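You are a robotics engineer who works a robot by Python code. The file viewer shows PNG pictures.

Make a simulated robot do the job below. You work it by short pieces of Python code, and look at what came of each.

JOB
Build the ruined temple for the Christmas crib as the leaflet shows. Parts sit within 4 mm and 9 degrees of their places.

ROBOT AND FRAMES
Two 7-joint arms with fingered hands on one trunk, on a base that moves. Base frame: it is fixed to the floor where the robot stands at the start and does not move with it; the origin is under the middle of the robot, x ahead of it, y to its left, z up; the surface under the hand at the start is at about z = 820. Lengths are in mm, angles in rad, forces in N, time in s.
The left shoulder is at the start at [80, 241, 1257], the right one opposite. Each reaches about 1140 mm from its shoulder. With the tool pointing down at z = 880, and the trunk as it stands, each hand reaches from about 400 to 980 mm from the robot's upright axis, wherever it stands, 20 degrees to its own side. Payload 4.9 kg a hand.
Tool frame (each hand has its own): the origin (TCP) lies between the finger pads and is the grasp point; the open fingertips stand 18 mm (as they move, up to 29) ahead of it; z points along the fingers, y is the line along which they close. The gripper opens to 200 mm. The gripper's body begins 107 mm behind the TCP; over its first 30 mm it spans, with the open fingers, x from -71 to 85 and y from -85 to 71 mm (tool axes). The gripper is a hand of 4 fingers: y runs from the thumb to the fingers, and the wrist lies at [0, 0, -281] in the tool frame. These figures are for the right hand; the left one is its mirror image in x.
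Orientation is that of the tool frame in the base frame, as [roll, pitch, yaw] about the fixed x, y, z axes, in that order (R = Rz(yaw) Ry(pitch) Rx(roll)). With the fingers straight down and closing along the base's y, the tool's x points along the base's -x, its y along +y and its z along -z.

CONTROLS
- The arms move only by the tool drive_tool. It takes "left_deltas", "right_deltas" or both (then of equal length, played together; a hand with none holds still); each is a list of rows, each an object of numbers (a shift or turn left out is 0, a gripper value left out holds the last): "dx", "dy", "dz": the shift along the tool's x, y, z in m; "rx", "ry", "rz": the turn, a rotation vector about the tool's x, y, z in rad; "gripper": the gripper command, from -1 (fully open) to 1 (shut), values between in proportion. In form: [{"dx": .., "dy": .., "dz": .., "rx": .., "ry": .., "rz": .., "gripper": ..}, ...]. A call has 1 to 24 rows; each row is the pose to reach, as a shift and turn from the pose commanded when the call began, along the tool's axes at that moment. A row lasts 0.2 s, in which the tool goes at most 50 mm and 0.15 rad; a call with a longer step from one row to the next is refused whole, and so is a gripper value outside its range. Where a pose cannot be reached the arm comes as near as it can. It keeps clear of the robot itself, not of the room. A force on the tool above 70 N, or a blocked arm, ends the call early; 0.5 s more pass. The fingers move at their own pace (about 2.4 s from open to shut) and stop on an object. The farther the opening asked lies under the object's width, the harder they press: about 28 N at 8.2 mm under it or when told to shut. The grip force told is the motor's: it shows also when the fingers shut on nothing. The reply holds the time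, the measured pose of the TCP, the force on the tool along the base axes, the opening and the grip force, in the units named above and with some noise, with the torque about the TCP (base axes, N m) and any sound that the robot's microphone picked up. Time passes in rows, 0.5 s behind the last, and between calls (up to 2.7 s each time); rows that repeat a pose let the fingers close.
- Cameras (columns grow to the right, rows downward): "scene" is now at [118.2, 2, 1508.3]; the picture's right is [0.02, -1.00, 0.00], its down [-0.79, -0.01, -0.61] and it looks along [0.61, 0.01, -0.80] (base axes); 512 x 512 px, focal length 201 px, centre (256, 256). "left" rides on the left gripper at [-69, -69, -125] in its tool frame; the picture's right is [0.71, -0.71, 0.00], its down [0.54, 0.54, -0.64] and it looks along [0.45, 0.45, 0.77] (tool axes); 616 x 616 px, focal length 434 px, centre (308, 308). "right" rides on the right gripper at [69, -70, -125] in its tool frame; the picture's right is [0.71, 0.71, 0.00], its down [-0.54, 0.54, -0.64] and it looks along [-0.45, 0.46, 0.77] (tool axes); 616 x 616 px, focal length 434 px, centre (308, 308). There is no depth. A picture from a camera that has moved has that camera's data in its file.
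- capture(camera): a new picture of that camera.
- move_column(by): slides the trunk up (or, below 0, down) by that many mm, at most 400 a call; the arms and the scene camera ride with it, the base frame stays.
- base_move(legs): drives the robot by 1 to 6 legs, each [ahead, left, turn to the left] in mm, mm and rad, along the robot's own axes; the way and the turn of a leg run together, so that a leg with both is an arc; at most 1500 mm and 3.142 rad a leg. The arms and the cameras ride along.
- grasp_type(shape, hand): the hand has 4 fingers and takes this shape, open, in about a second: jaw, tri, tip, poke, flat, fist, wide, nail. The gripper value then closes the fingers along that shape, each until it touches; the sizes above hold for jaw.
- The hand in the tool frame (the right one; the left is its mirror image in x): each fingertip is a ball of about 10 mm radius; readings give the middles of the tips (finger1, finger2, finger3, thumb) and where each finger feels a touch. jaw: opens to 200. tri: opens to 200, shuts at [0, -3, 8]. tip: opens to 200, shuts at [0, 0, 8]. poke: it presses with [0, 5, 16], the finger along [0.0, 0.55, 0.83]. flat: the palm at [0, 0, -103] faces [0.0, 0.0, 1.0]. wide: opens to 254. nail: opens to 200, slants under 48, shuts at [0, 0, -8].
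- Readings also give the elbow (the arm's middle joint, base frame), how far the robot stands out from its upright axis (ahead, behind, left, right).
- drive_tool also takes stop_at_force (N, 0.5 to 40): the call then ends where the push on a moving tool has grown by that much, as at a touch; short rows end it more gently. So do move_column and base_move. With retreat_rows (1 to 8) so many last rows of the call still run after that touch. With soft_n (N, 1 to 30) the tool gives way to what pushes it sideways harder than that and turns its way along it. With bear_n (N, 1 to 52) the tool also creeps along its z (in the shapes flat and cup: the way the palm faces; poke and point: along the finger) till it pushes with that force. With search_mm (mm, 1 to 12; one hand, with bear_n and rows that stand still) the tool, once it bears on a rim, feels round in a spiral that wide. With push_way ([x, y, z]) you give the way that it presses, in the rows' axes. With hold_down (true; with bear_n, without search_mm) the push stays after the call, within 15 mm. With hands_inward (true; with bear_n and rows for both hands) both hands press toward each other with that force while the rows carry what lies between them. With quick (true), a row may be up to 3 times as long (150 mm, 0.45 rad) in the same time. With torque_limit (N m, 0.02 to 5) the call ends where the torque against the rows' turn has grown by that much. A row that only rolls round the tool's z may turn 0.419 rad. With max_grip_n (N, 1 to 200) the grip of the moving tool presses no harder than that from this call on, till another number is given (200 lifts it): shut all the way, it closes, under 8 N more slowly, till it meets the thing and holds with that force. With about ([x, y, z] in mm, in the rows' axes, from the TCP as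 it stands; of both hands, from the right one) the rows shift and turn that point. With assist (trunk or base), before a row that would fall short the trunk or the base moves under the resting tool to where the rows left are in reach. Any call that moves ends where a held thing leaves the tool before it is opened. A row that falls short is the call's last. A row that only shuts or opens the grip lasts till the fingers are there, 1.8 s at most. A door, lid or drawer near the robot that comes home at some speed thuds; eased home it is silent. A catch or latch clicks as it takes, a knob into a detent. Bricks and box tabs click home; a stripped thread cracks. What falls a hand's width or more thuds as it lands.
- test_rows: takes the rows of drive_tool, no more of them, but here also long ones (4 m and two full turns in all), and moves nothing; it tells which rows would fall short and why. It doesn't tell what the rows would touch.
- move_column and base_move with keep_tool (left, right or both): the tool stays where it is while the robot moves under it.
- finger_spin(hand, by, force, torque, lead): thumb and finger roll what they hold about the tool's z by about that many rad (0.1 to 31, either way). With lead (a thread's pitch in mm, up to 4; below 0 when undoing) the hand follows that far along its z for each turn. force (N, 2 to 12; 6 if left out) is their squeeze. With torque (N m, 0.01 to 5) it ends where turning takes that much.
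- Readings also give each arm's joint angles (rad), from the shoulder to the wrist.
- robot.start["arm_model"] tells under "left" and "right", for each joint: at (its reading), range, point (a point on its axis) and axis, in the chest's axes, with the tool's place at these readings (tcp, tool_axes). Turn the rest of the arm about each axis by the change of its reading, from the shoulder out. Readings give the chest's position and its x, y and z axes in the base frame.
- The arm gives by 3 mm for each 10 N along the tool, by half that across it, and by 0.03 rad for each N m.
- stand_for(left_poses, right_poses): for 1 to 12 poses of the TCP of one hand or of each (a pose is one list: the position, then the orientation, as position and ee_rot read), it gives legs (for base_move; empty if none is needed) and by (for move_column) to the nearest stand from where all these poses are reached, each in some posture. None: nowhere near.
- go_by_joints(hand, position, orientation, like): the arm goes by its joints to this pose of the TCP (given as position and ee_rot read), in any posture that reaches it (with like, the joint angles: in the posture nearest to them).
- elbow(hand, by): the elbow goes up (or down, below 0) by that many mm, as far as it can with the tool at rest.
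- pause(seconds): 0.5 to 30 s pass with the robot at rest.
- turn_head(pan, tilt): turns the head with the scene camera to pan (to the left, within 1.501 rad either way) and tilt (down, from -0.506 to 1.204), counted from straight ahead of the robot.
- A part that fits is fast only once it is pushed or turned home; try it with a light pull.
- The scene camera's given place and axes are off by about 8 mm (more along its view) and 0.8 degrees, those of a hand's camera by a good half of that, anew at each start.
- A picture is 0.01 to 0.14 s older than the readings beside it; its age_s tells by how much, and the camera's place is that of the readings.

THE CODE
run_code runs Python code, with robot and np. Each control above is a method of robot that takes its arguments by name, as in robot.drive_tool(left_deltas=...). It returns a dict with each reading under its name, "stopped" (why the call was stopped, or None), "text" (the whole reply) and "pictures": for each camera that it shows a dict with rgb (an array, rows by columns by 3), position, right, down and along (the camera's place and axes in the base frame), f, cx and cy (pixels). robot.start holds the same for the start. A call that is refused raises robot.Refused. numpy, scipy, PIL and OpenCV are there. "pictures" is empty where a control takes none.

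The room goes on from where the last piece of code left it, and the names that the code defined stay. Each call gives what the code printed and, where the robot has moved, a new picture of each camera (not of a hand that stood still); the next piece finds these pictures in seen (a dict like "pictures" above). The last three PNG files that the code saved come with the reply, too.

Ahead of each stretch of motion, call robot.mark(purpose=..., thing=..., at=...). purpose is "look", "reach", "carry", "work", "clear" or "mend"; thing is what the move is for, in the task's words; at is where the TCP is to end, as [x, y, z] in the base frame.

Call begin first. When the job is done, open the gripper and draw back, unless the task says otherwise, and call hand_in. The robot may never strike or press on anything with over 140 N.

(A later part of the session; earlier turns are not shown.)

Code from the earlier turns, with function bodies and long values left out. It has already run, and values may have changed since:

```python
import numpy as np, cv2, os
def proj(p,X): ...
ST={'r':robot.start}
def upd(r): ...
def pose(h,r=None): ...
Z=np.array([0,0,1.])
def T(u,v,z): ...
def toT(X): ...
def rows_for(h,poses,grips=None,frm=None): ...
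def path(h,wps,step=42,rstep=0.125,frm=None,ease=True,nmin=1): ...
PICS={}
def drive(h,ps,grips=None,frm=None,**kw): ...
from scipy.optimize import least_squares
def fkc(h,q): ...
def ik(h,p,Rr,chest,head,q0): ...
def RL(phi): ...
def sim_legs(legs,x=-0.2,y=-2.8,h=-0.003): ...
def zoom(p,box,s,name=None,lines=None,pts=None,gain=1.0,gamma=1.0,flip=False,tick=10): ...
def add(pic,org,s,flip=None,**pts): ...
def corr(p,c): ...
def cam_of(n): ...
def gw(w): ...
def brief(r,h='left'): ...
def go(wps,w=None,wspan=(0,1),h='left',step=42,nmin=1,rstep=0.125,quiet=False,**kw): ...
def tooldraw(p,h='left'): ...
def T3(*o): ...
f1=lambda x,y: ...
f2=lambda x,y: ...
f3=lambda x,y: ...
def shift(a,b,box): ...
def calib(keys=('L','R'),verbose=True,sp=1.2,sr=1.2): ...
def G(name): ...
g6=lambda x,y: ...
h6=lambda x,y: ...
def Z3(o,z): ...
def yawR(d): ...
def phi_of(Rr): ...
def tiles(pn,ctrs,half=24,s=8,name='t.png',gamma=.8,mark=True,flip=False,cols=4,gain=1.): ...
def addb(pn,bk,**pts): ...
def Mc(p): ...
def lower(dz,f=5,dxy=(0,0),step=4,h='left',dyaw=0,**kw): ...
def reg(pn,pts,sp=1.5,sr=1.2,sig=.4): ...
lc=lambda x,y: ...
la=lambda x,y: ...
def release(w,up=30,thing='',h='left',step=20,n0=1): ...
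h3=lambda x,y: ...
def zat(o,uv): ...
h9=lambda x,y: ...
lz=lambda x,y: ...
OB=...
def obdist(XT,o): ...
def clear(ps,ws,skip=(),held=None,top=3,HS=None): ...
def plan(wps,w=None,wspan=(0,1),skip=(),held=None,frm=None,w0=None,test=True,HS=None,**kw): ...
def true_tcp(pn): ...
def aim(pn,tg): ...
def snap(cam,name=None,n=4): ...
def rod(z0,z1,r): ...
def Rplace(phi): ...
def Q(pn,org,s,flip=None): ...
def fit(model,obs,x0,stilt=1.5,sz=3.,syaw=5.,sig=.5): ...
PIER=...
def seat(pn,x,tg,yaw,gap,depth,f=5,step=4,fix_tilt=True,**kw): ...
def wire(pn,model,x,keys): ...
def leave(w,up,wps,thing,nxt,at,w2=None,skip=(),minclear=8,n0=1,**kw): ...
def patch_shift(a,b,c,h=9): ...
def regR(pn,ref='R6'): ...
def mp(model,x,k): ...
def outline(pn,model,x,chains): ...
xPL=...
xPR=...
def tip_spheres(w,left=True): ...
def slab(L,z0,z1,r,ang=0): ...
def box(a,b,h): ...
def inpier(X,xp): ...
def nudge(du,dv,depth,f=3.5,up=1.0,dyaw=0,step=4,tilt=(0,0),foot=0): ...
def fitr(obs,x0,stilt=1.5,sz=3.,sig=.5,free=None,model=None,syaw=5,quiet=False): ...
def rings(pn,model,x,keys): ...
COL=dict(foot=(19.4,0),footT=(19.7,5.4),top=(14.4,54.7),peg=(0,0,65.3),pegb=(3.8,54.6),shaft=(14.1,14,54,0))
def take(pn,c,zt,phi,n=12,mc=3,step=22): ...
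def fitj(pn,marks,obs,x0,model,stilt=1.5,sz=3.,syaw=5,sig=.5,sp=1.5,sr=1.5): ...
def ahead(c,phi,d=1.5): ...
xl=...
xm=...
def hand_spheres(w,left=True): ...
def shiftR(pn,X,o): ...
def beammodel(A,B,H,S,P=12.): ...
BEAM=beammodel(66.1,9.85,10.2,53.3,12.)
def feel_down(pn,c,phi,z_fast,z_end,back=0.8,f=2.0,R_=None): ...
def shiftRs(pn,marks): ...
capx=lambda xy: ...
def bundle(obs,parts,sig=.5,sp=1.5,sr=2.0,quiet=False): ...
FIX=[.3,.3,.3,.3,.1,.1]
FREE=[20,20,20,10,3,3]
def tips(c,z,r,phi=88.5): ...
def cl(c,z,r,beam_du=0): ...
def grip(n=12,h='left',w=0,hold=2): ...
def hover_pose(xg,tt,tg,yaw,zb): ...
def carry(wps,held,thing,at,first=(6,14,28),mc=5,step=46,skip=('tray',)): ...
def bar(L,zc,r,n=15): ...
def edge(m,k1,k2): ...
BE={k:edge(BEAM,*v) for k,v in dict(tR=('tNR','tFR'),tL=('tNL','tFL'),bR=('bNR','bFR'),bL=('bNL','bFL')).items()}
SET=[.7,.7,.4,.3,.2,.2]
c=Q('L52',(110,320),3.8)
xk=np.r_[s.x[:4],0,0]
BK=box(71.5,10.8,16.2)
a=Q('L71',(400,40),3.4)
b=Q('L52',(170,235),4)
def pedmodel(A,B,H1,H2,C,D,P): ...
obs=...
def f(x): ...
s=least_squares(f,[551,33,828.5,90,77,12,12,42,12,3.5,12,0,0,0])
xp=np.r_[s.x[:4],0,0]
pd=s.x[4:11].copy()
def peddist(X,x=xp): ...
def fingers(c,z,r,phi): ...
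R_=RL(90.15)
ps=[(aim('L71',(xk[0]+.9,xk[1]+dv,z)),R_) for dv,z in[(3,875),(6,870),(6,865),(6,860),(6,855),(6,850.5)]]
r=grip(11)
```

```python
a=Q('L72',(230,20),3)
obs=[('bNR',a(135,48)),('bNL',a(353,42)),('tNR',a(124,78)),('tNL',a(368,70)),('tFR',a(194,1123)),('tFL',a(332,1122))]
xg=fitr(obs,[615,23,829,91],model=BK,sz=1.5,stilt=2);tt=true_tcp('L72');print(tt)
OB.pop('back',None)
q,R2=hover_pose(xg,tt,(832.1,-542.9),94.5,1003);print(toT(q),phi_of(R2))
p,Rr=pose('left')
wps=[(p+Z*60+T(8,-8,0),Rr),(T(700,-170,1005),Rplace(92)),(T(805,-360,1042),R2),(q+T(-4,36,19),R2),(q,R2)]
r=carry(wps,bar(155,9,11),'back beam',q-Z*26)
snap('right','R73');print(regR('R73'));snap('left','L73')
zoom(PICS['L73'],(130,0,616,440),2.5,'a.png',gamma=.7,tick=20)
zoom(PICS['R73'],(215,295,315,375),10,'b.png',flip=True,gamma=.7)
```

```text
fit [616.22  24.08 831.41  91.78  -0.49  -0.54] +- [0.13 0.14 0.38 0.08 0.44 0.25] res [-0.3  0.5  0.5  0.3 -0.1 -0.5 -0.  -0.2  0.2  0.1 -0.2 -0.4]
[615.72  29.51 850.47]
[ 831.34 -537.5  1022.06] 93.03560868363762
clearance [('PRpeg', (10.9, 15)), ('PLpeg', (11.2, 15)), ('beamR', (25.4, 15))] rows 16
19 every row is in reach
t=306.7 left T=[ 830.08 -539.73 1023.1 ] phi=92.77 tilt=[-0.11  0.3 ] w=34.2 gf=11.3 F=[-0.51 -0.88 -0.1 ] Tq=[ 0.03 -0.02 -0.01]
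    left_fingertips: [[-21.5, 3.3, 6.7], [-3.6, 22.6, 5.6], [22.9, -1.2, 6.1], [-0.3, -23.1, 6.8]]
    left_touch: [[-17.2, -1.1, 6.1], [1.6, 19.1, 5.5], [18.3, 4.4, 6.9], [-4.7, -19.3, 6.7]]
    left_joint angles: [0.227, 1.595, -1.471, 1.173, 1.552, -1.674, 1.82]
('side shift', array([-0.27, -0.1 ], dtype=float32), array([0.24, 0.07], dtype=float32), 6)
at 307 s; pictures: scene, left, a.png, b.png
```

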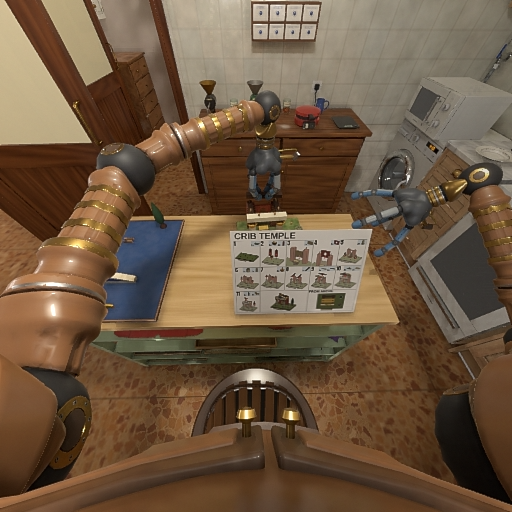

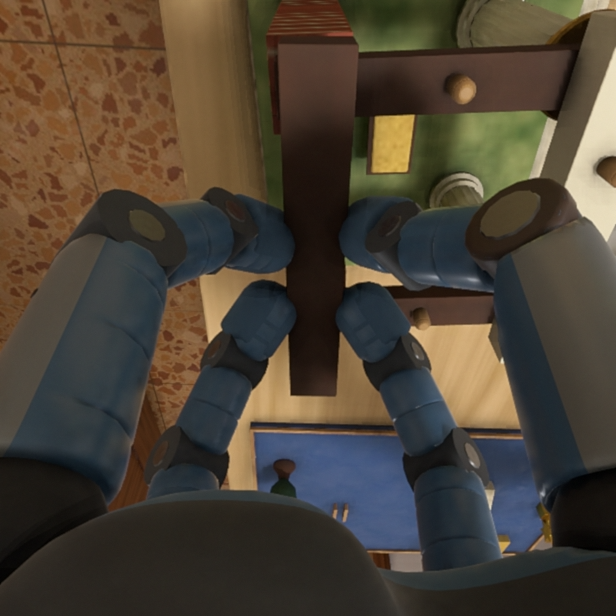

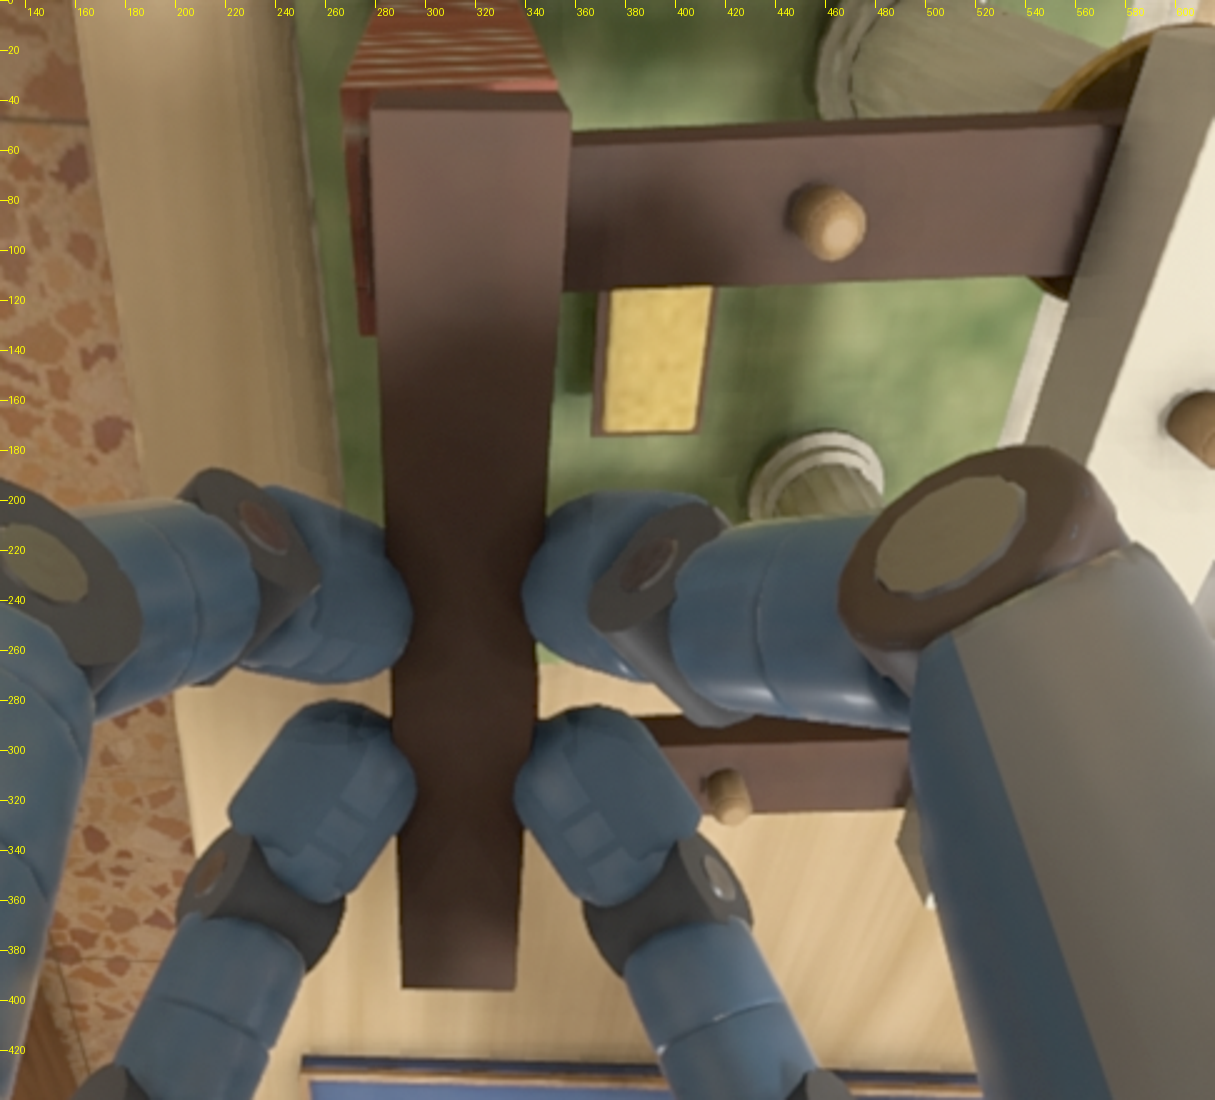

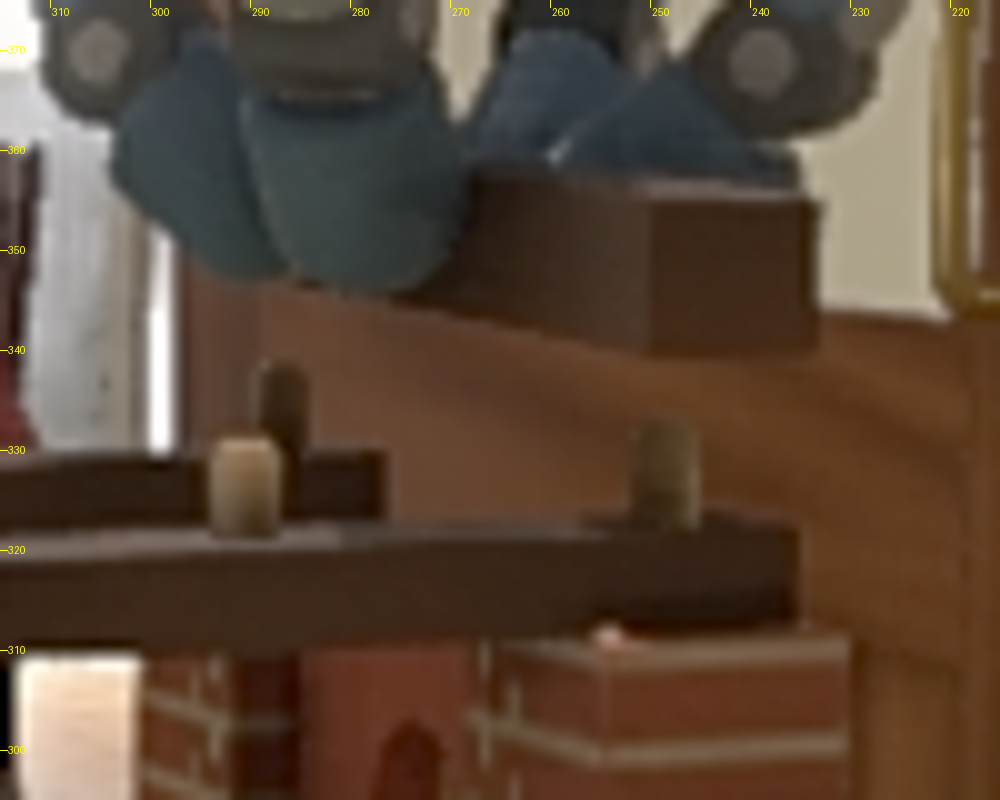

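```python
a=Q('L73',(130,0),2.5);e=Q('R73',(215,295),10,(1000,800))
parts=dict(bk=(BK,[831,-545,1003,94.5,0,0],FREE),colL=(COL,xl,FIX),colM=(COL,xm,FIX),PR=(PIER,xPR,[.5,.5,.3,.3,.2,.2]),PL=(PIER,xPL,[.5,.5,.3,.3,.2,.2]),bL=(BEAM,[775.2,-492.3,966.4,4.6,0,0],SET),bR=(BEAM,[783.8,-601.2,966.3,4.7,0,0],SET))
O=[('bk',k,o) for k,o in [('bNR',a(376,91)),('bNL',a(557,91)),('tNR',a(370,110)),('tNL',a(571,111)),('tFR',a(402,988)),('tFL',a(515,990)),('tNR',e(821,201)),('bNR',e(818,352)),('tNL',e(650,200)),('bNL',e(648,355))]]
O+=[('bR',BE['tR'],o,.7) for o in(a(600,145),a(1100,126))]+[('bR',BE['tL'],o,.7) for o in(a(580,291),a(1050,276))]+[('bR',BE['bR'],o,.7) for o in(a(600,131),a(1100,111))]+[('bR','peg',a(843,238),.8),('bR','peg',e(246,437)),('bR','tFR',e(798,530),.7),('PR','peg',e(667,422)),('PL','peg',e(283,361))]
O+=[('bL',BE['tR'],o,.7) for o in(a(700,744),a(890,741))]+[('bL',BE['tL'],o,.7) for o in(a(770,812),a(890,808))]+[('bL',BE['bR'],a(650,716),.7),('bL','peg',a(735,809),.8),('bL','tFR',e(386,455),.7)]
O+=[('PR','tNR',a(342,89),.7),('PR','tRo',a(360,335),.7),('PR','tNR',e(850,637),.7),('colM','footT',a(818,70),1)]+[('colL','footT',o,1) for o in(a(830,434),a(883,475),a(750,495))]
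F4=bundle(O,parts);x=F4['bk']
pg=[np.array(mp(PIER,F4['PR'],'peg')),np.array(mp(PIER,F4['PL'],'peg'))]
print('holes',np.round(mp(BK,x,'hN'),1),np.round(mp(BK,x,'hF'),1),'pegs',pg,(pg[0]+pg[1])/2,np.degrees(np.arctan2(*(pg[1]-pg[0])[1::-1])),np.linalg.norm(pg[1]-pg[0]),true_tcp('L73'))
print('beam holes',np.round(mp(BEAM,F4['bR'],'hF'),1),np.round(mp(BEAM,F4['bL'],'hF'),1))
```

```text
bk [ 832.74 -545.52 1002.36   92.64   -0.37   -1.88] +- [0.35 0.39 0.4  0.12 0.44 0.22]
PR [ 836.45 -597.11  844.53   94.37    0.15   -0.05] +- [0.38 0.39 0.27 0.27 0.17 0.17]
PL [ 827.55 -488.4   844.51  -85.73   -0.     -0.18] +- [0.45 0.49 0.28 0.3  0.18 0.2 ]
bL [ 774.16 -492.14  966.51    4.58   -0.06   -0.02] +- [0.42 0.46 0.35 0.27 0.19 0.2 ]
bR [ 783.25 -600.98  967.05    4.66   -0.06    0.06] +- [0.36 0.37 0.32 0.16 0.19 0.19]
L73 dp [-0.7 -1.  -0.3 -0.5  0.2  0.7]
R73 dp [ 0.  -0.  -0.   0.6 -0.  -0.9]
big res: [('bR', 'peg', 'L73', [-0.6, -1.2]), ('bL', '*', 'L73', [-1.2]), ('bL', 'peg', 'L73', [-0.5, 3.1]), ('PR', 'tNR', 'L73', [-0.4, -1.0]), ('PR', 'tRo', 'L73', [0.6, 1.1])] rms 0.9
holes [ 835.3 -600.4 1000.6] [ 830.2 -490.6 1004.1] pegs [array([ 836.84, -597.24,  991.03]), array([ 827.55, -488.85,  991.01])] [ 832.2  -543.05  991.02] 94.90034522446275 108.78727062395222 [ 831.74 -540.77 1022.19]
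beam holes [ 836.4 -596.6  977.3] [ 827.3 -487.9  976.8]
at 307 s; pictures: none, as the robot has not moved
```

```python
x=F4['bk'].copy()
r=seat('L73',x,(832.0,-542.7),94.75,x[2]-994,22,f=4)
snap('right','R74');print(regR('R74'));snap('left','L74')
zoom(PICS['R74'],(215,285,315,365),10,'b.png',flip=True,gamma=.6)
```

```text
shift [-0.81  3.43 -0.16] z start 1023.1
STOPPED: stopped in row 9 (left hand): the force on the tool changed by as much as was asked; the commanded pose now lies on the row's line, as far along as the tool got
t=309.0 left T=[ 830.63 -535.9   999.9 ] phi=95.06 tilt=[-0.29 -1.6 ] w=35.3 gf=11.0 F=[-0.13 -0.06  0.9 ] Tq=[ 0.08 -0.01  0.  ]
    left_fingertips: [[-21.5, 3.3, 6.7], [-2.1, 22.5, 6.5], [22.9, -1.2, 6.1], [0.1, -23.6, 5.7]]
    left_touch: [[-17.3, -0.8, 6.1], [1.1, 18.9, 7.3], [18.4, 4.1, 5.4], [-5.5, -19.2, 5.4]]
    left_joint angles: [0.253, 1.553, -1.463, 1.201, 1.532, -1.637, 1.857]
    stopped in row 9 (left hand): the force on the tool changed by as much as was asked; the commanded pose now lies on the row's line, as far along as the tool got
sank 23.200000000000045 foot z ~ 979.1585270306753
('side shift', array([0.02, 0.39], dtype=float32), array([0.3 , 0.16], dtype=float32), 6)
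at 309 s; pictures: scene, left, b.png
```

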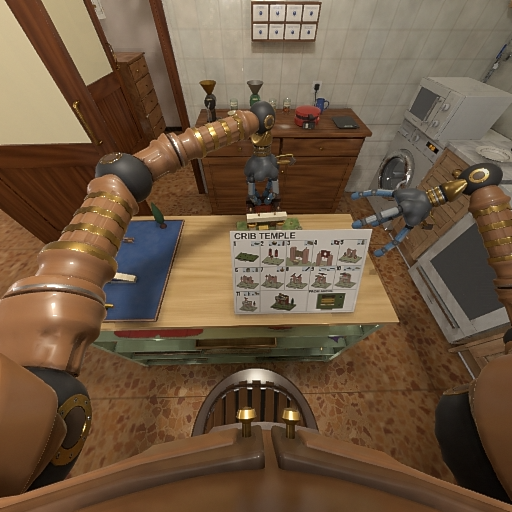

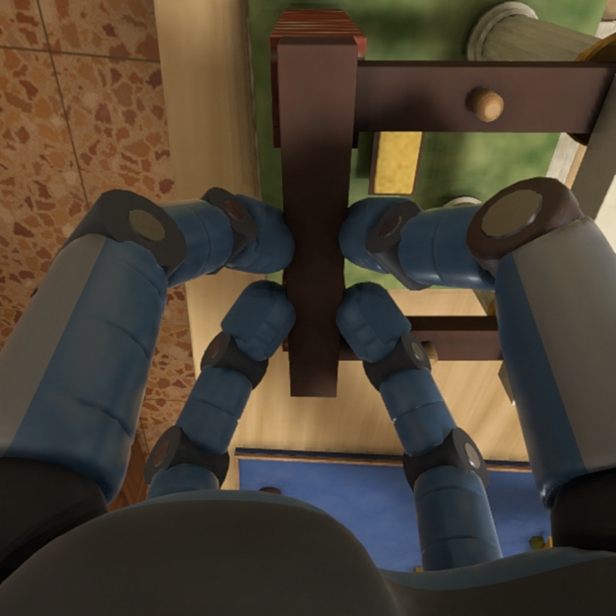

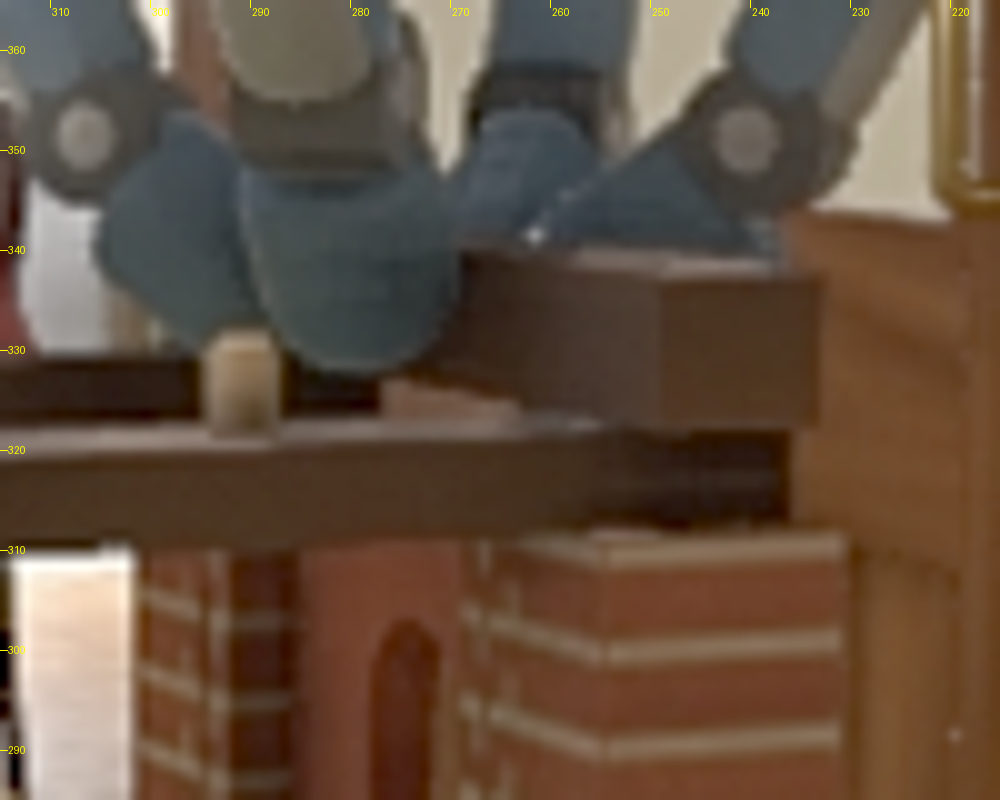

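```python
zoom(PICS['L74'],(260,0,540,410),3,'a.png',gamma=.6,tick=20)
e=Q('R74',(215,285),10,(1000,800))
xs=np.array([832,-542.7,976.8,94.75,0,0])
zoom(PICS['R74'],(215,295,305,350),12,'b.png',flip=True,gamma=.5,lines=[wire('R74',BK,xs,['bNR','bNL','tNL','tNR','bNR']),wire('R74',BK,xs,['bNL','bFL','tFL','tNL']),(wire('R74',BEAM,np.array([783.8,-601.2,966.5,4.7,0,0]),['tNR','tFR','bFR','bNR']),(255,0,0))])
```

```text
at 309 s; pictures: a.png, b.png
```

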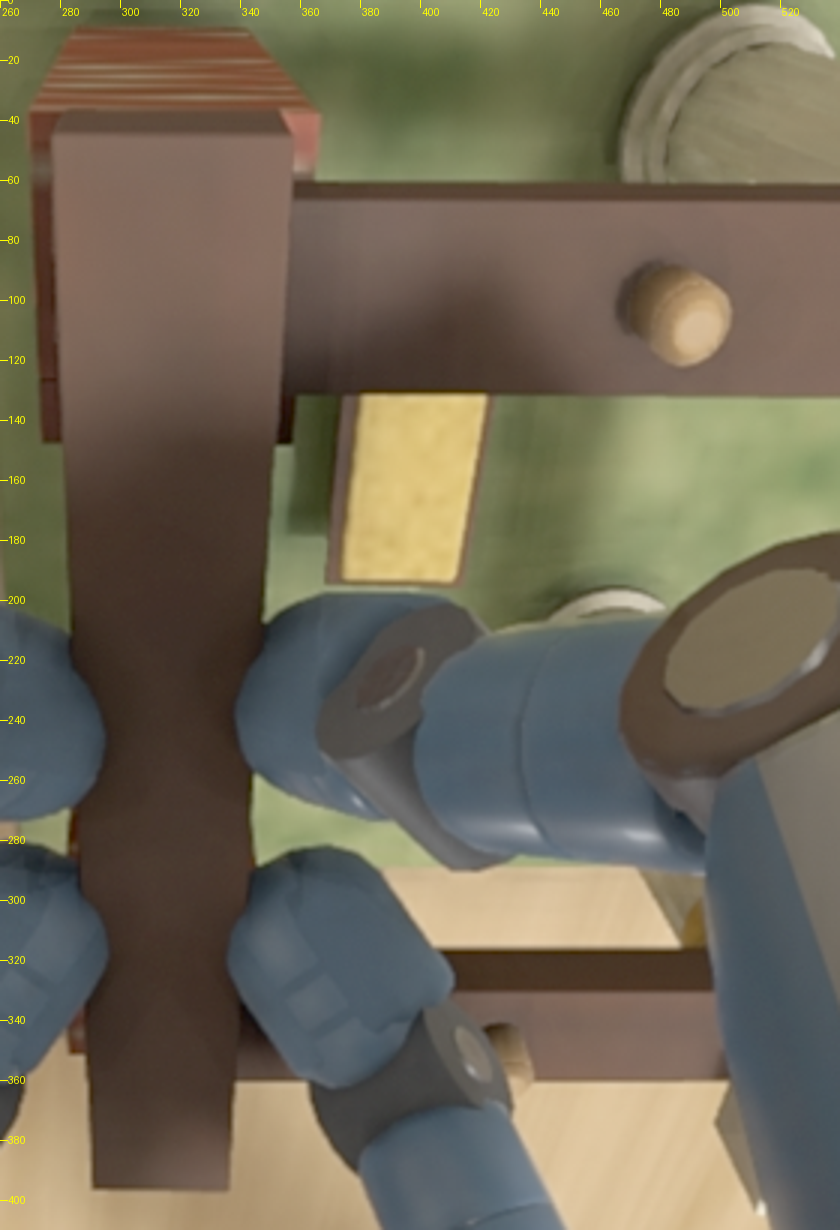

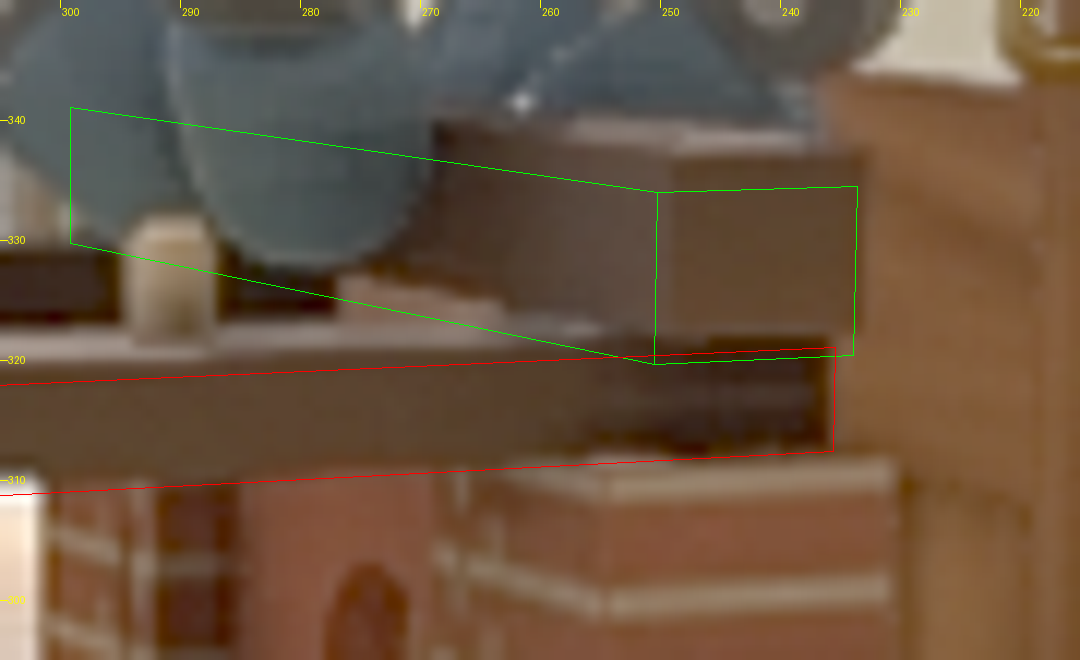

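```python
robot.mark(purpose='work',thing='back beam',at=(pose('left')[0]-Z*2.5).tolist())
r=lower(6,f=8,step=1.5)
snap('right','R75');print(regR('R75'));snap('left','L75')
zoom(PICS['R75'],(215,295,305,350),12,'b.png',flip=True,gamma=.5,lines=[wire('R75',BK,xs,['bNR','bNL','tNL','tNR','bNR']),wire('R75',BK,xs,['bNL','bFL','tFL','tNL']),(wire('R75',BEAM,np.array([783.8,-601.2,966.5,4.7,0,0]),['tNR','tFR','bFR','bNR']),(255,0,0))])
```

```text
STOPPED: stopped in row 4 (left hand): the force on the tool changed by as much as was asked; the commanded pose now lies on the row's line, as far along as the tool got
t=310.4 left T=[ 830.51 -535.96  999.7 ] phi=95.06 tilt=[-0.29 -1.6 ] w=35.2 gf=11.1 F=[0.13 0.7  1.8 ] Tq=[ 0.01 -0.   -0.01]
    left_fingertips: [[-21.5, 3.3, 6.7], [-2.1, 22.5, 6.5], [22.9, -1.2, 6.1], [0.1, -23.6, 5.7]]
    left_touch: [[-17.5, -1.1, 5.0], [2.1, 19.2, 7.4], [17.4, 2.8, 6.5], [-5.2, -19.8, 6.6]]
    left_joint angles: [0.253, 1.55, -1.461, 1.201, 1.527, -1.639, 1.857]
    stopped in row 4 (left hand): the force on the tool changed by as much as was asked; the commanded pose now lies on the row's line, as far along as the tool got
('side shift', array([0.11, 0.44], dtype=float32), array([0.29, 0.17], dtype=float32), 6)
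at 310 s; pictures: scene, b.png
```

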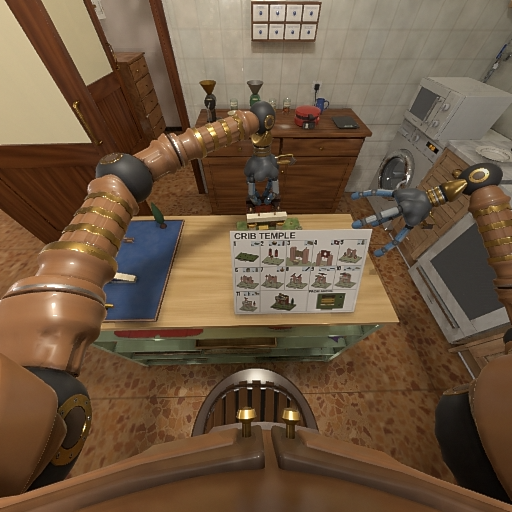

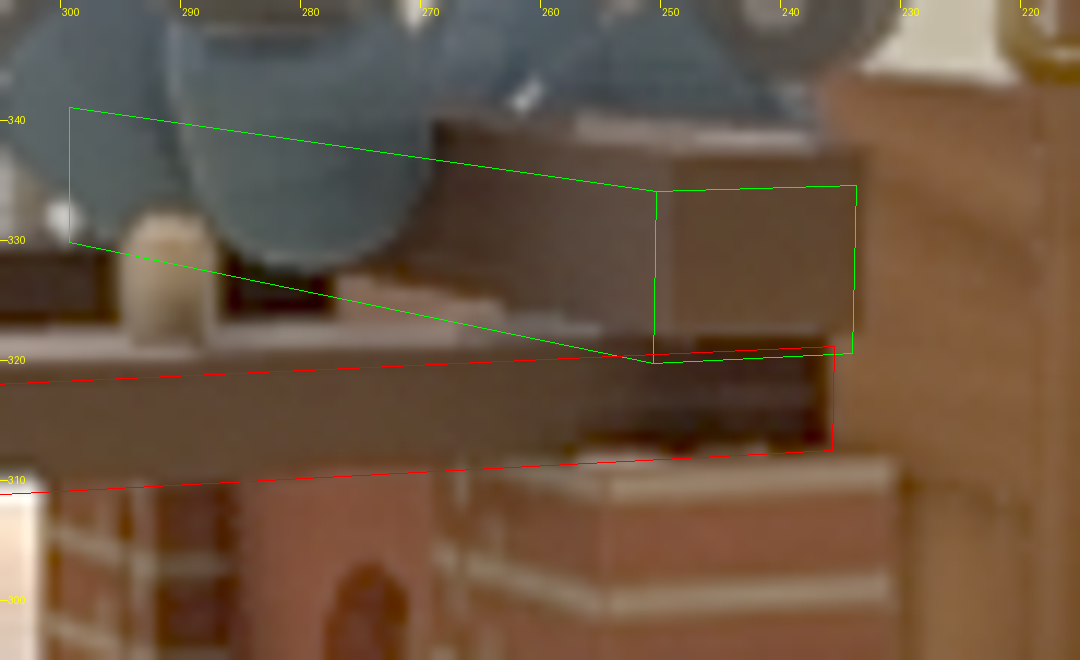

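```python
OB['backP']=(832,-542.7,11,71.5,4.75,977,994.5,0)
wps=[(T(800,-400,1050),RL(89)),(T(710,-200,1020),RL(76)),(T(560,100,955),RL(52)),(T(524,162,932),RL(45)),(T(522,166,925),RL(45))]
r=leave(46,40,wps,'back beam','roof',(522,166,847),w2=160,skip=('backP',),step=46)
r=upd(robot.grasp_type(shape='tip',hand='left'));ST['wleft']=200;brief(r)
snap('left','L76')
zoom(PICS['L76'],(100,40,540,400),2.6,'a.png',gamma=.8,tick=20)
```

```text
clearance [('PLpeg', (23.3, 0)), ('beamL', (26.4, 0)), ('beamLpeg', (26.7, 0))] rows 20
t=317.2 left T=[521.61 168.98 926.9 ] phi=45.05 tilt=[-0.49 -0.17] w=156.3 gf=0.1 F=[0.54 0.03 0.8 ] Tq=[ 0.04 -0.    0.02]
    left_fingertips: [[-90.1, 0.5, 8.3], [-0.3, 88.7, 7.9], [88.9, -0.2, 7.3], [-0.5, -89.2, 8.3]]
    left_joint angles: [1.73, 1.419, -1.539, 1.829, 1.435, -1.644, 0.133]
t=318.1 left T=[521.39 168.64 927.  ] phi=44.93 tilt=[-0.21  0.06] w=198.6 gf=0.2 F=[ 0.51 -0.07  0.3 ] Tq=[ 0.05  0.03 -0.03]
    left_fingertips: [[-144.9, -0.8, -12.9], [-0.3, 110.0, 7.6], [139.9, 0.0, -8.1], [-0.3, -110.2, 8.1]]
    left_joint angles: [1.73, 1.419, -1.539, 1.834, 1.431, -1.642, 0.138]
at 318 s; pictures: scene, left, a.png
```

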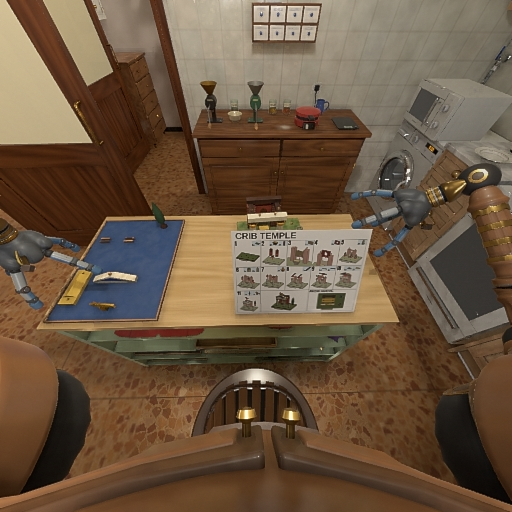

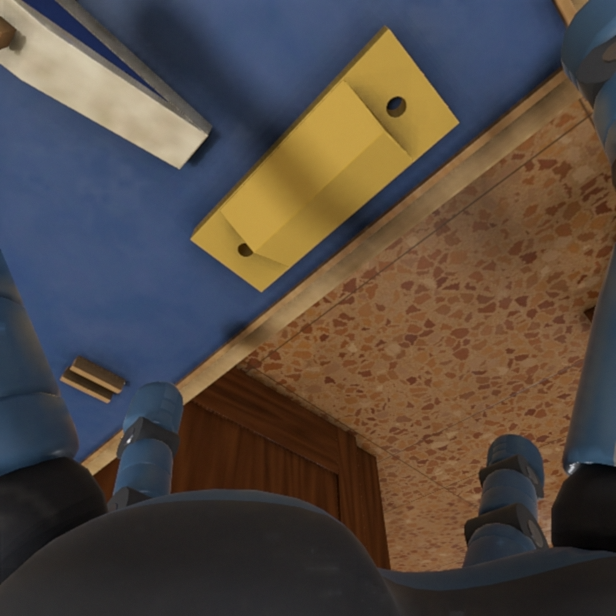

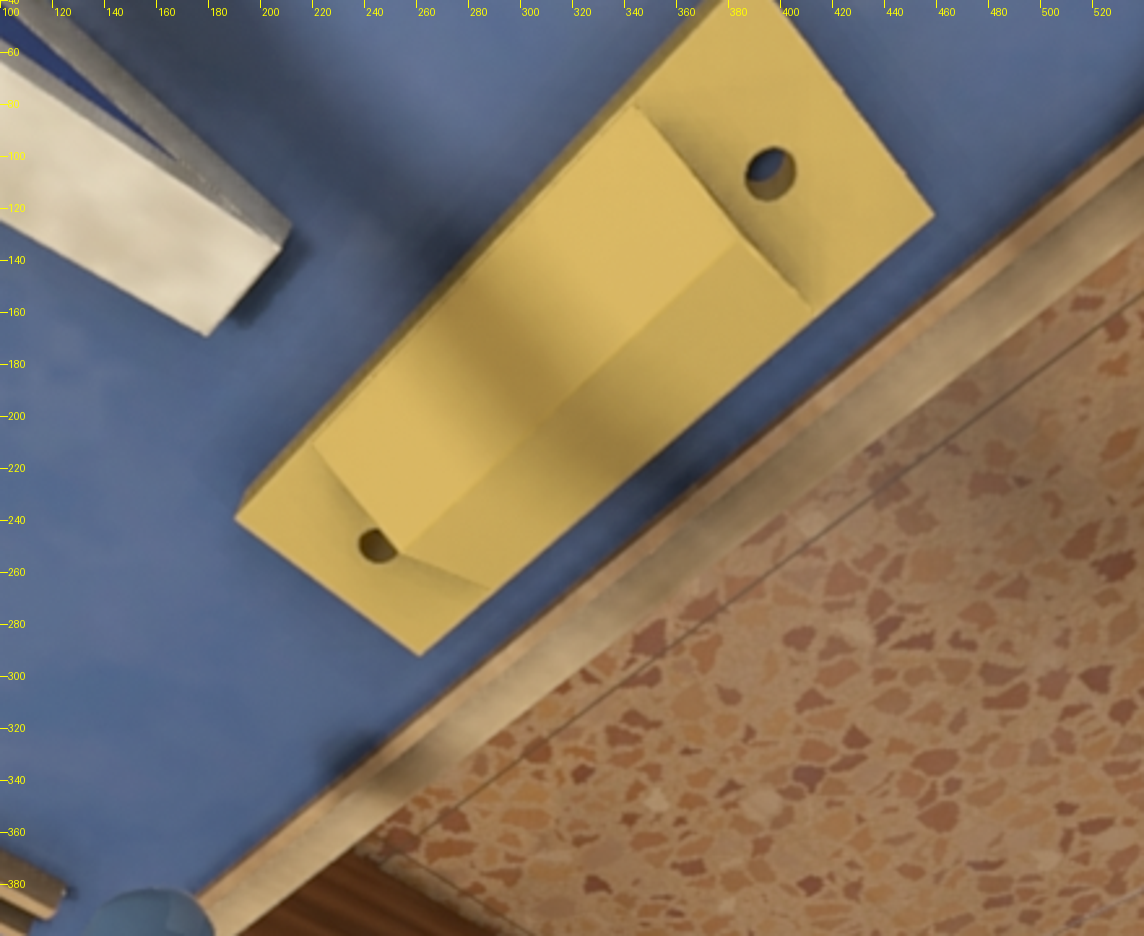

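```python
zoom(PICS['L76'],(340,10,470,140),6,'a.png',gamma=.9)
zoom(PICS['L72'],(335,400,545,500),5,'b.png',gamma=.9)
```

```text
at 318 s; pictures: a.png, b.png
```

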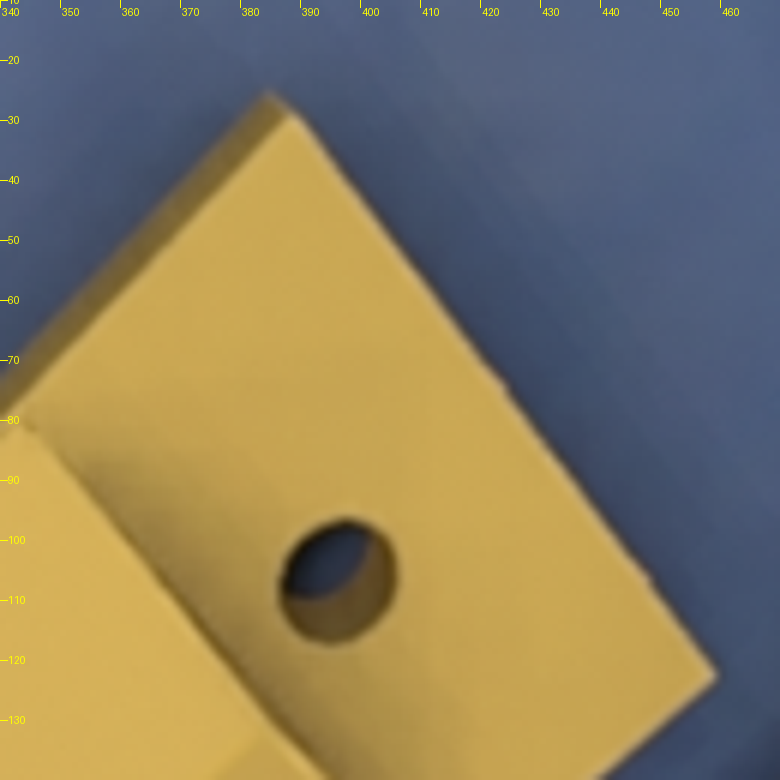

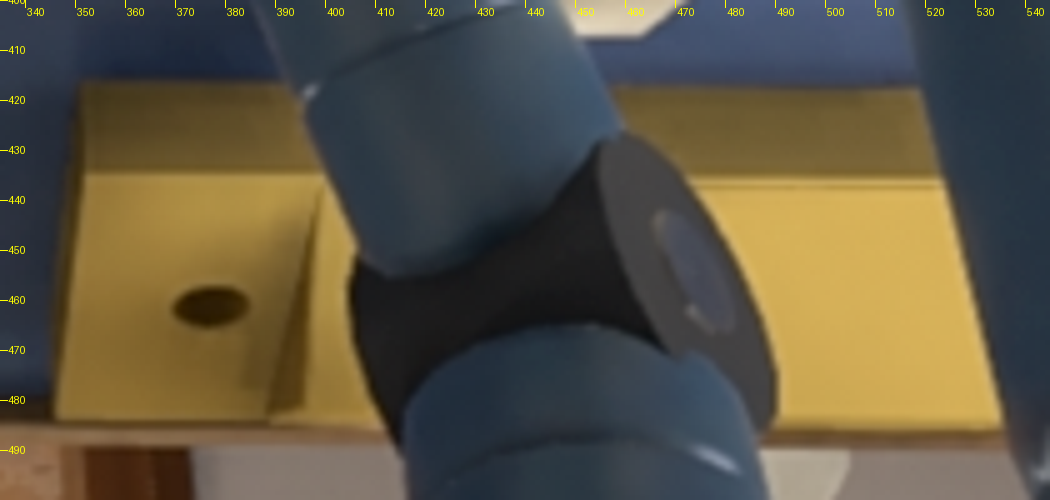

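```python
a=Q('L76',(100,40),2.6);c=Q('L76',(340,10),6);b=Q('L72',(335,400),5)
def roofmodel(A,B,H,S,Gl,H2):
    m=box(A,B,H);m.update(hN=(-S,0,H),hF=(S,0,H),rN=(-Gl,0,H2),rF=(Gl,0,H2),gNL=(-Gl,B-1,H),gFL=(Gl,B-1,H));return m
obs=[('bNR',c(267,90)),('tNR',c(291,113)),('tNL',c(719,676)),('hN',c(338,582)),('tFL',a(419,657)),('tFR',a(234,518)),('bFR',a(245,490)),('hF',a(378,546)),('rN',a(738,236)),('rF',a(402,553)),('bFR',b(80,82)),('tFR',b(85,174)),('tFL',b(55,418)),('hF',b(211,307)),('rF',b(306,408))]
def f(x):
    m=roofmodel(*x[4:10]);res=[]
    for k,o in obs:
        X=np.array(mp(m,np.r_[x[:4],0,0],k))+{'L72':x[10:13],'L76':0}[o[0]]
        res+=list((proj(G(o[0]),T(*X))-o[1:])/(.5 if k[0]!='r' else 1))
    return np.r_[res,(x[2]-828.8)/.6,x[10:13]/1.5]
s=least_squares(f,[522,166,828.5,0,72,26,12,55,44,22,0,0,0]);print(s.x,np.sqrt(np.diag(np.linalg.inv(s.jac.T@s.jac))),(s.fun*.5).round(1))
xf=np.r_[s.x[:4],0,0];ROOF=roofmodel(*s.x[4:10]);print(true_tcp('L76'),'ped corner',Z3(a(207,337),842.5),Z3(a(281,247),842.5),'rim',Z3(a(700,470),828.7),Z3(a(720,480),840))
```

```text
[521.73 167.53 828.75   0.03  71.91  26.99  12.26  55.07  45.54  25.11   0.03   0.18  -1.2 ] [0.2  0.22 0.56 0.07 0.22 0.14 0.34 0.23 0.33 0.58 0.47 1.12 0.82] [ 0.2 -0.1  0.2 -0.1 -0.5  0.3 -0.   0.   0.3 -0.3 -0.1  0.1  0.1  0.3 -0.   0.1  0.1 -0.  -0.4 -0.3 -0.4 -0.1  0.1 -0.1  0.1  0.4  0.  -0.1  0.1  0.1 -0.
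  0.   0.1 -0.4]
[521.94 168.73 927.16] ped corner [562.69 112.89 842.5 ] [538.56 112.8  842.5 ] rim [517.  210.  828.7] [512.47 209.37 840.  ]
at 318 s; pictures: none, as the robot has not moved
```

```python
R_=RL(45.03);cc=(xf[0]-.8,xf[1])
zs=[918,906,894,882,872,864,858,853,851,849.5,848,846.5,845,843.5]
ps=[(aim('L76',(cc[0],cc[1],z)),R_) for z in zs];ps.append((ps[-1][0]+Z*1.0,R_))
print(clear(ps[3:-4],157,skip=('roof','tray'),HS=tip_spheres))
z0=pose('left')[0]-T(*true_tcp('L76'))
r=drive('left',ps,[gw(157)]+[None]*20,stop_at_force=2.0,retreat_rows=1);ST['wleft']=157;brief(r);print('true',toT(pose('left')[0]-z0))
snap('left','L77')
```

```text
clearance [('ped0', (5.0, 5)), ('ped1', (5.0, 4)), ('ped2', (5.0, 3))] rows 8
5.0
t=323.7 left T=[520.94 165.73 848.7 ] phi=44.99 tilt=[0.15 0.17] w=157.6 gf=0.1 F=[0.19 0.25 0.7 ] Tq=[0. 0. 0.]
    left_fingertips: [[-144.7, 0.9, -11.9], [0.0, 87.7, 7.6], [145.1, -0.4, -12.1], [-0.3, -88.1, 8.1]]
    left_joint angles: [1.738, 1.335, -1.644, 1.81, 1.321, -1.553, 0.122]
    a touch in row 13; it went on from row 15
true [521.49 165.83 848.86]
at 324 s; pictures: scene, left
```

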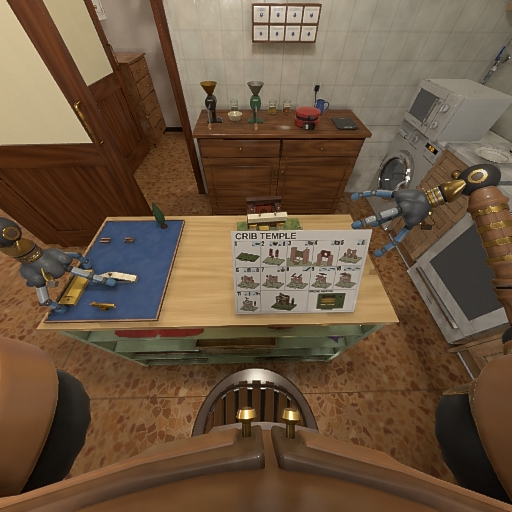

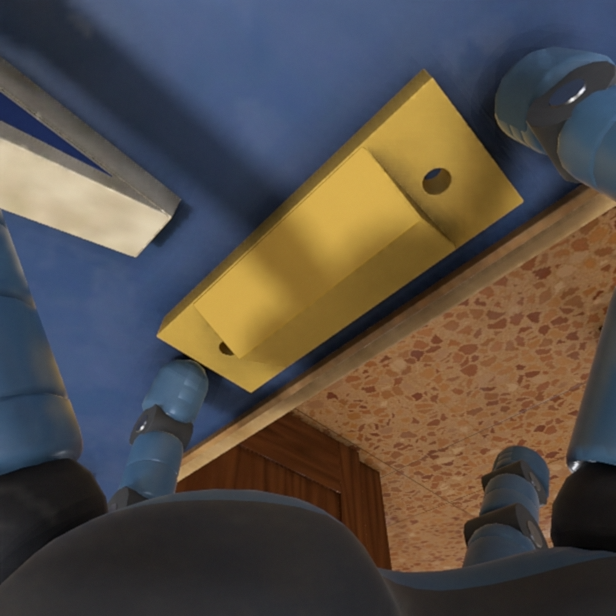

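```python
def corners(pn,model,x,keys,half=12,s=12,name='t.png',gamma=.9,cols=4):
    cs=[proj(G(pn),T(*mp(model,x,k))) for k in keys];return tiles(pn,cs,half=half,s=s,name=name,gamma=gamma,cols=cols)
keys=['tNR','tNL','tFL','tFR','hN','bNR','bFR','rF']
bk_=corners('L77',ROOF,xf,keys);print(true_tcp('L77'))
```

```text
[521.27 165.71 848.09]
at 324 s; pictures: t.png
```

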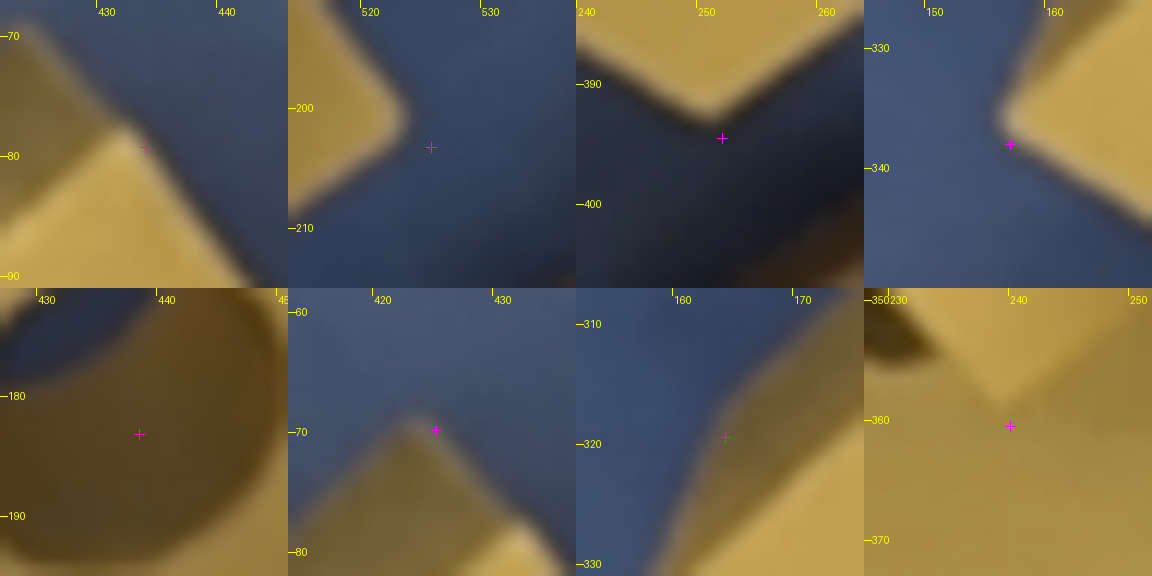

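```python
r=grip(12,hold=3);ST['Rg']=pose('left')[1]
snap('left','L78');bk_=corners('L78',ROOF,xf+np.array([0,-.8,0,0,0,0]),keys,half=16,s=9);print(true_tcp('L78'))
```

```text
t=326.0 left T=[520.77 165.26 848.7 ] phi=44.99 tilt=[0.03 0.17] w=137.4 gf=12.0 F=[0.66 0.09 0.  ] Tq=[0.03 0.06 0.04]
    left_mean force: [0.02, -0.01, -0.12]
    left_fingertips: [[-120.2, 0.1, 5.4], [0.0, 77.5, 7.6], [122.2, 0.8, 3.8], [0.0, -80.2, 7.2]]
    left_touch: [-, [-0.2, 71.2, 8.7], -, [0.8, -73.2, 7.9]]
    left_joint angles: [1.738, 1.335, -1.644, 1.81, 1.323, -1.555, 0.124]
[521.09 165.25 848.12]
at 326 s; pictures: scene, left, t.png
```

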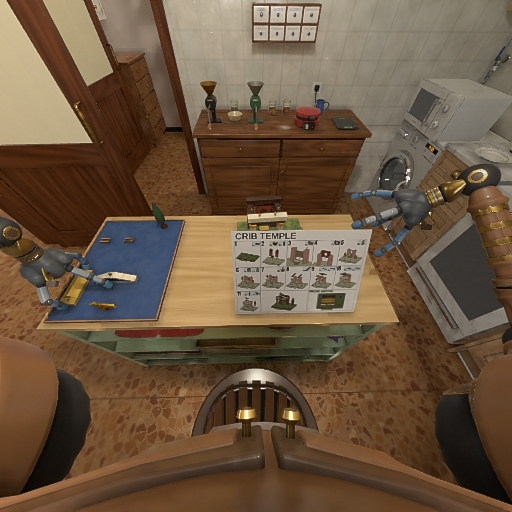

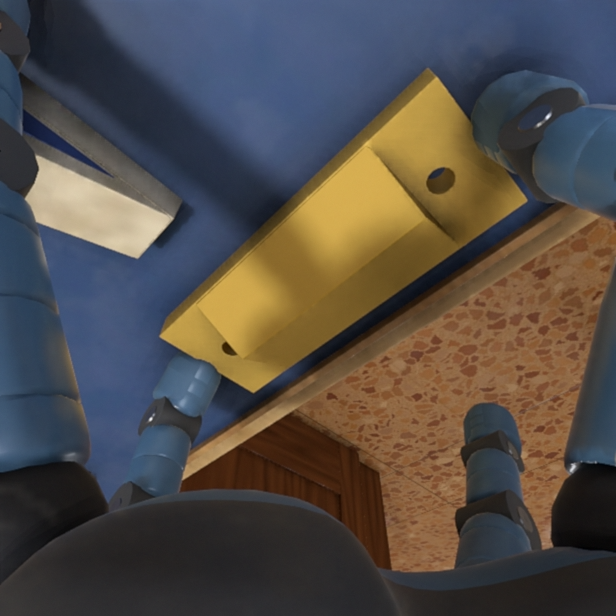

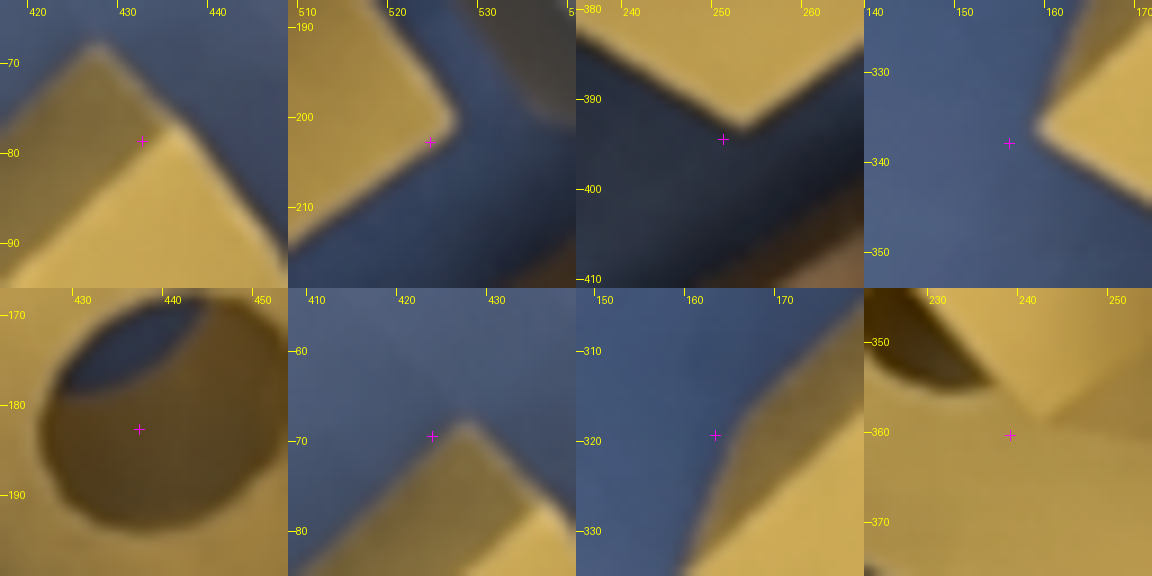

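```python
obs=[(k,('L78',)+bk_(*xy)) for k,xy in[('tNR',(176,118)),('tNL',(461,121)),('tFL',(743,132)),('tFR',(1033,127)),('bNR',(466,417)),('rF',(1043,424))]]
xg=fitr(obs,[520,166.5,829,0],model=ROOF,sz=1.5,stilt=2);tt=true_tcp('L78');print(tt)
OB.pop('roof',None);ST['idle']=(120,5);ST['wleft']=138
q,R2=hover_pose(xg,tt,(779.05,-546.7),-85.3,1002);print(toT(q),phi_of(R2))
roofheld=np.array([[x_,y_,10,9] for x_ in(-19,0,19) for y_ in np.linspace(-64,64,9)])
p,Rr=pose('left');fr=[(p+Z*h,Rr) for h in(6,16,34,62)]
wps=[(p+Z*95+T(15,-18,0),Rplace(42)),(T(640,-80,1020),Rplace(12)),(T(745,-330,1052),Rplace(-28)),(q+T(-4,42,30),R2),(q,R2)]
d=plan(wps,held=roofheld,step=47,frm=fr[-1],skip=('tray',),HS=tip_spheres);assert d>5
ps=fr+path('left',wps,frm=fr[-1],step=47)[0];t=robot.test_rows(left_deltas=rows_for('left',ps))['text'];print(len(ps),t[:21]);assert len(ps)<=24 and 'every row' in t,t
robot.mark(purpose='carry',thing='roof',at=(q-Z*25).tolist())
r=drive('left',ps);brief(r)
snap('right','R79');print(regR('R79'));snap('left','L79')
zoom(PICS['L79'],(60,0,616,460),2.2,'a.png',gamma=.8,tick=20)
zoom(PICS['R79'],(235,305,355,375),10,'b.png',flip=True,gamma=.7)
```

```text
fit [520.55 167.31 828.2    0.02  -0.23  -0.25] +- [0.08 0.16 0.24 0.1  0.24 0.35] res [ 0.2 -0.1 -0.1  0.1  0.3 -0.   0.2  0.4 -0.  -0.1 -0.6 -0.3]
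[521.09 165.25 848.12]
[ 777.04 -547.41 1021.92] -40.33277958818463
clearance [('beamLpeg', (14.1, 18)), ('beamRpeg', (14.2, 18)), ('archP', (14.8, 18))] rows 19
23 every row is in reach
t=331.1 left T=[ 778.06 -546.82 1024.3 ] phi=-40.38 tilt=[ 0.13 -0.2 ] w=150.6 gf=11.7 F=[ 0.06  0.19 -0.7 ] Tq=[-0.03 -0.01  0.04]
    left_fingertips: [[-116.3, 0.2, 7.8], [0.0, 77.5, 7.6], [117.3, 0.2, 6.1], [0.0, -80.2, 7.2]]
    left_touch: [-, [0.4, 71.4, 7.6], -, [0.3, -72.7, 7.8]]
    left_joint angles: [0.29, 1.599, -1.47, 1.382, 1.573, -1.669, -0.356]
('side shift', array([0.33, 0.33], dtype=float32), array([0.28, 0.13], dtype=float32), 6)
at 331 s; pictures: scene, left, a.png, b.png
```

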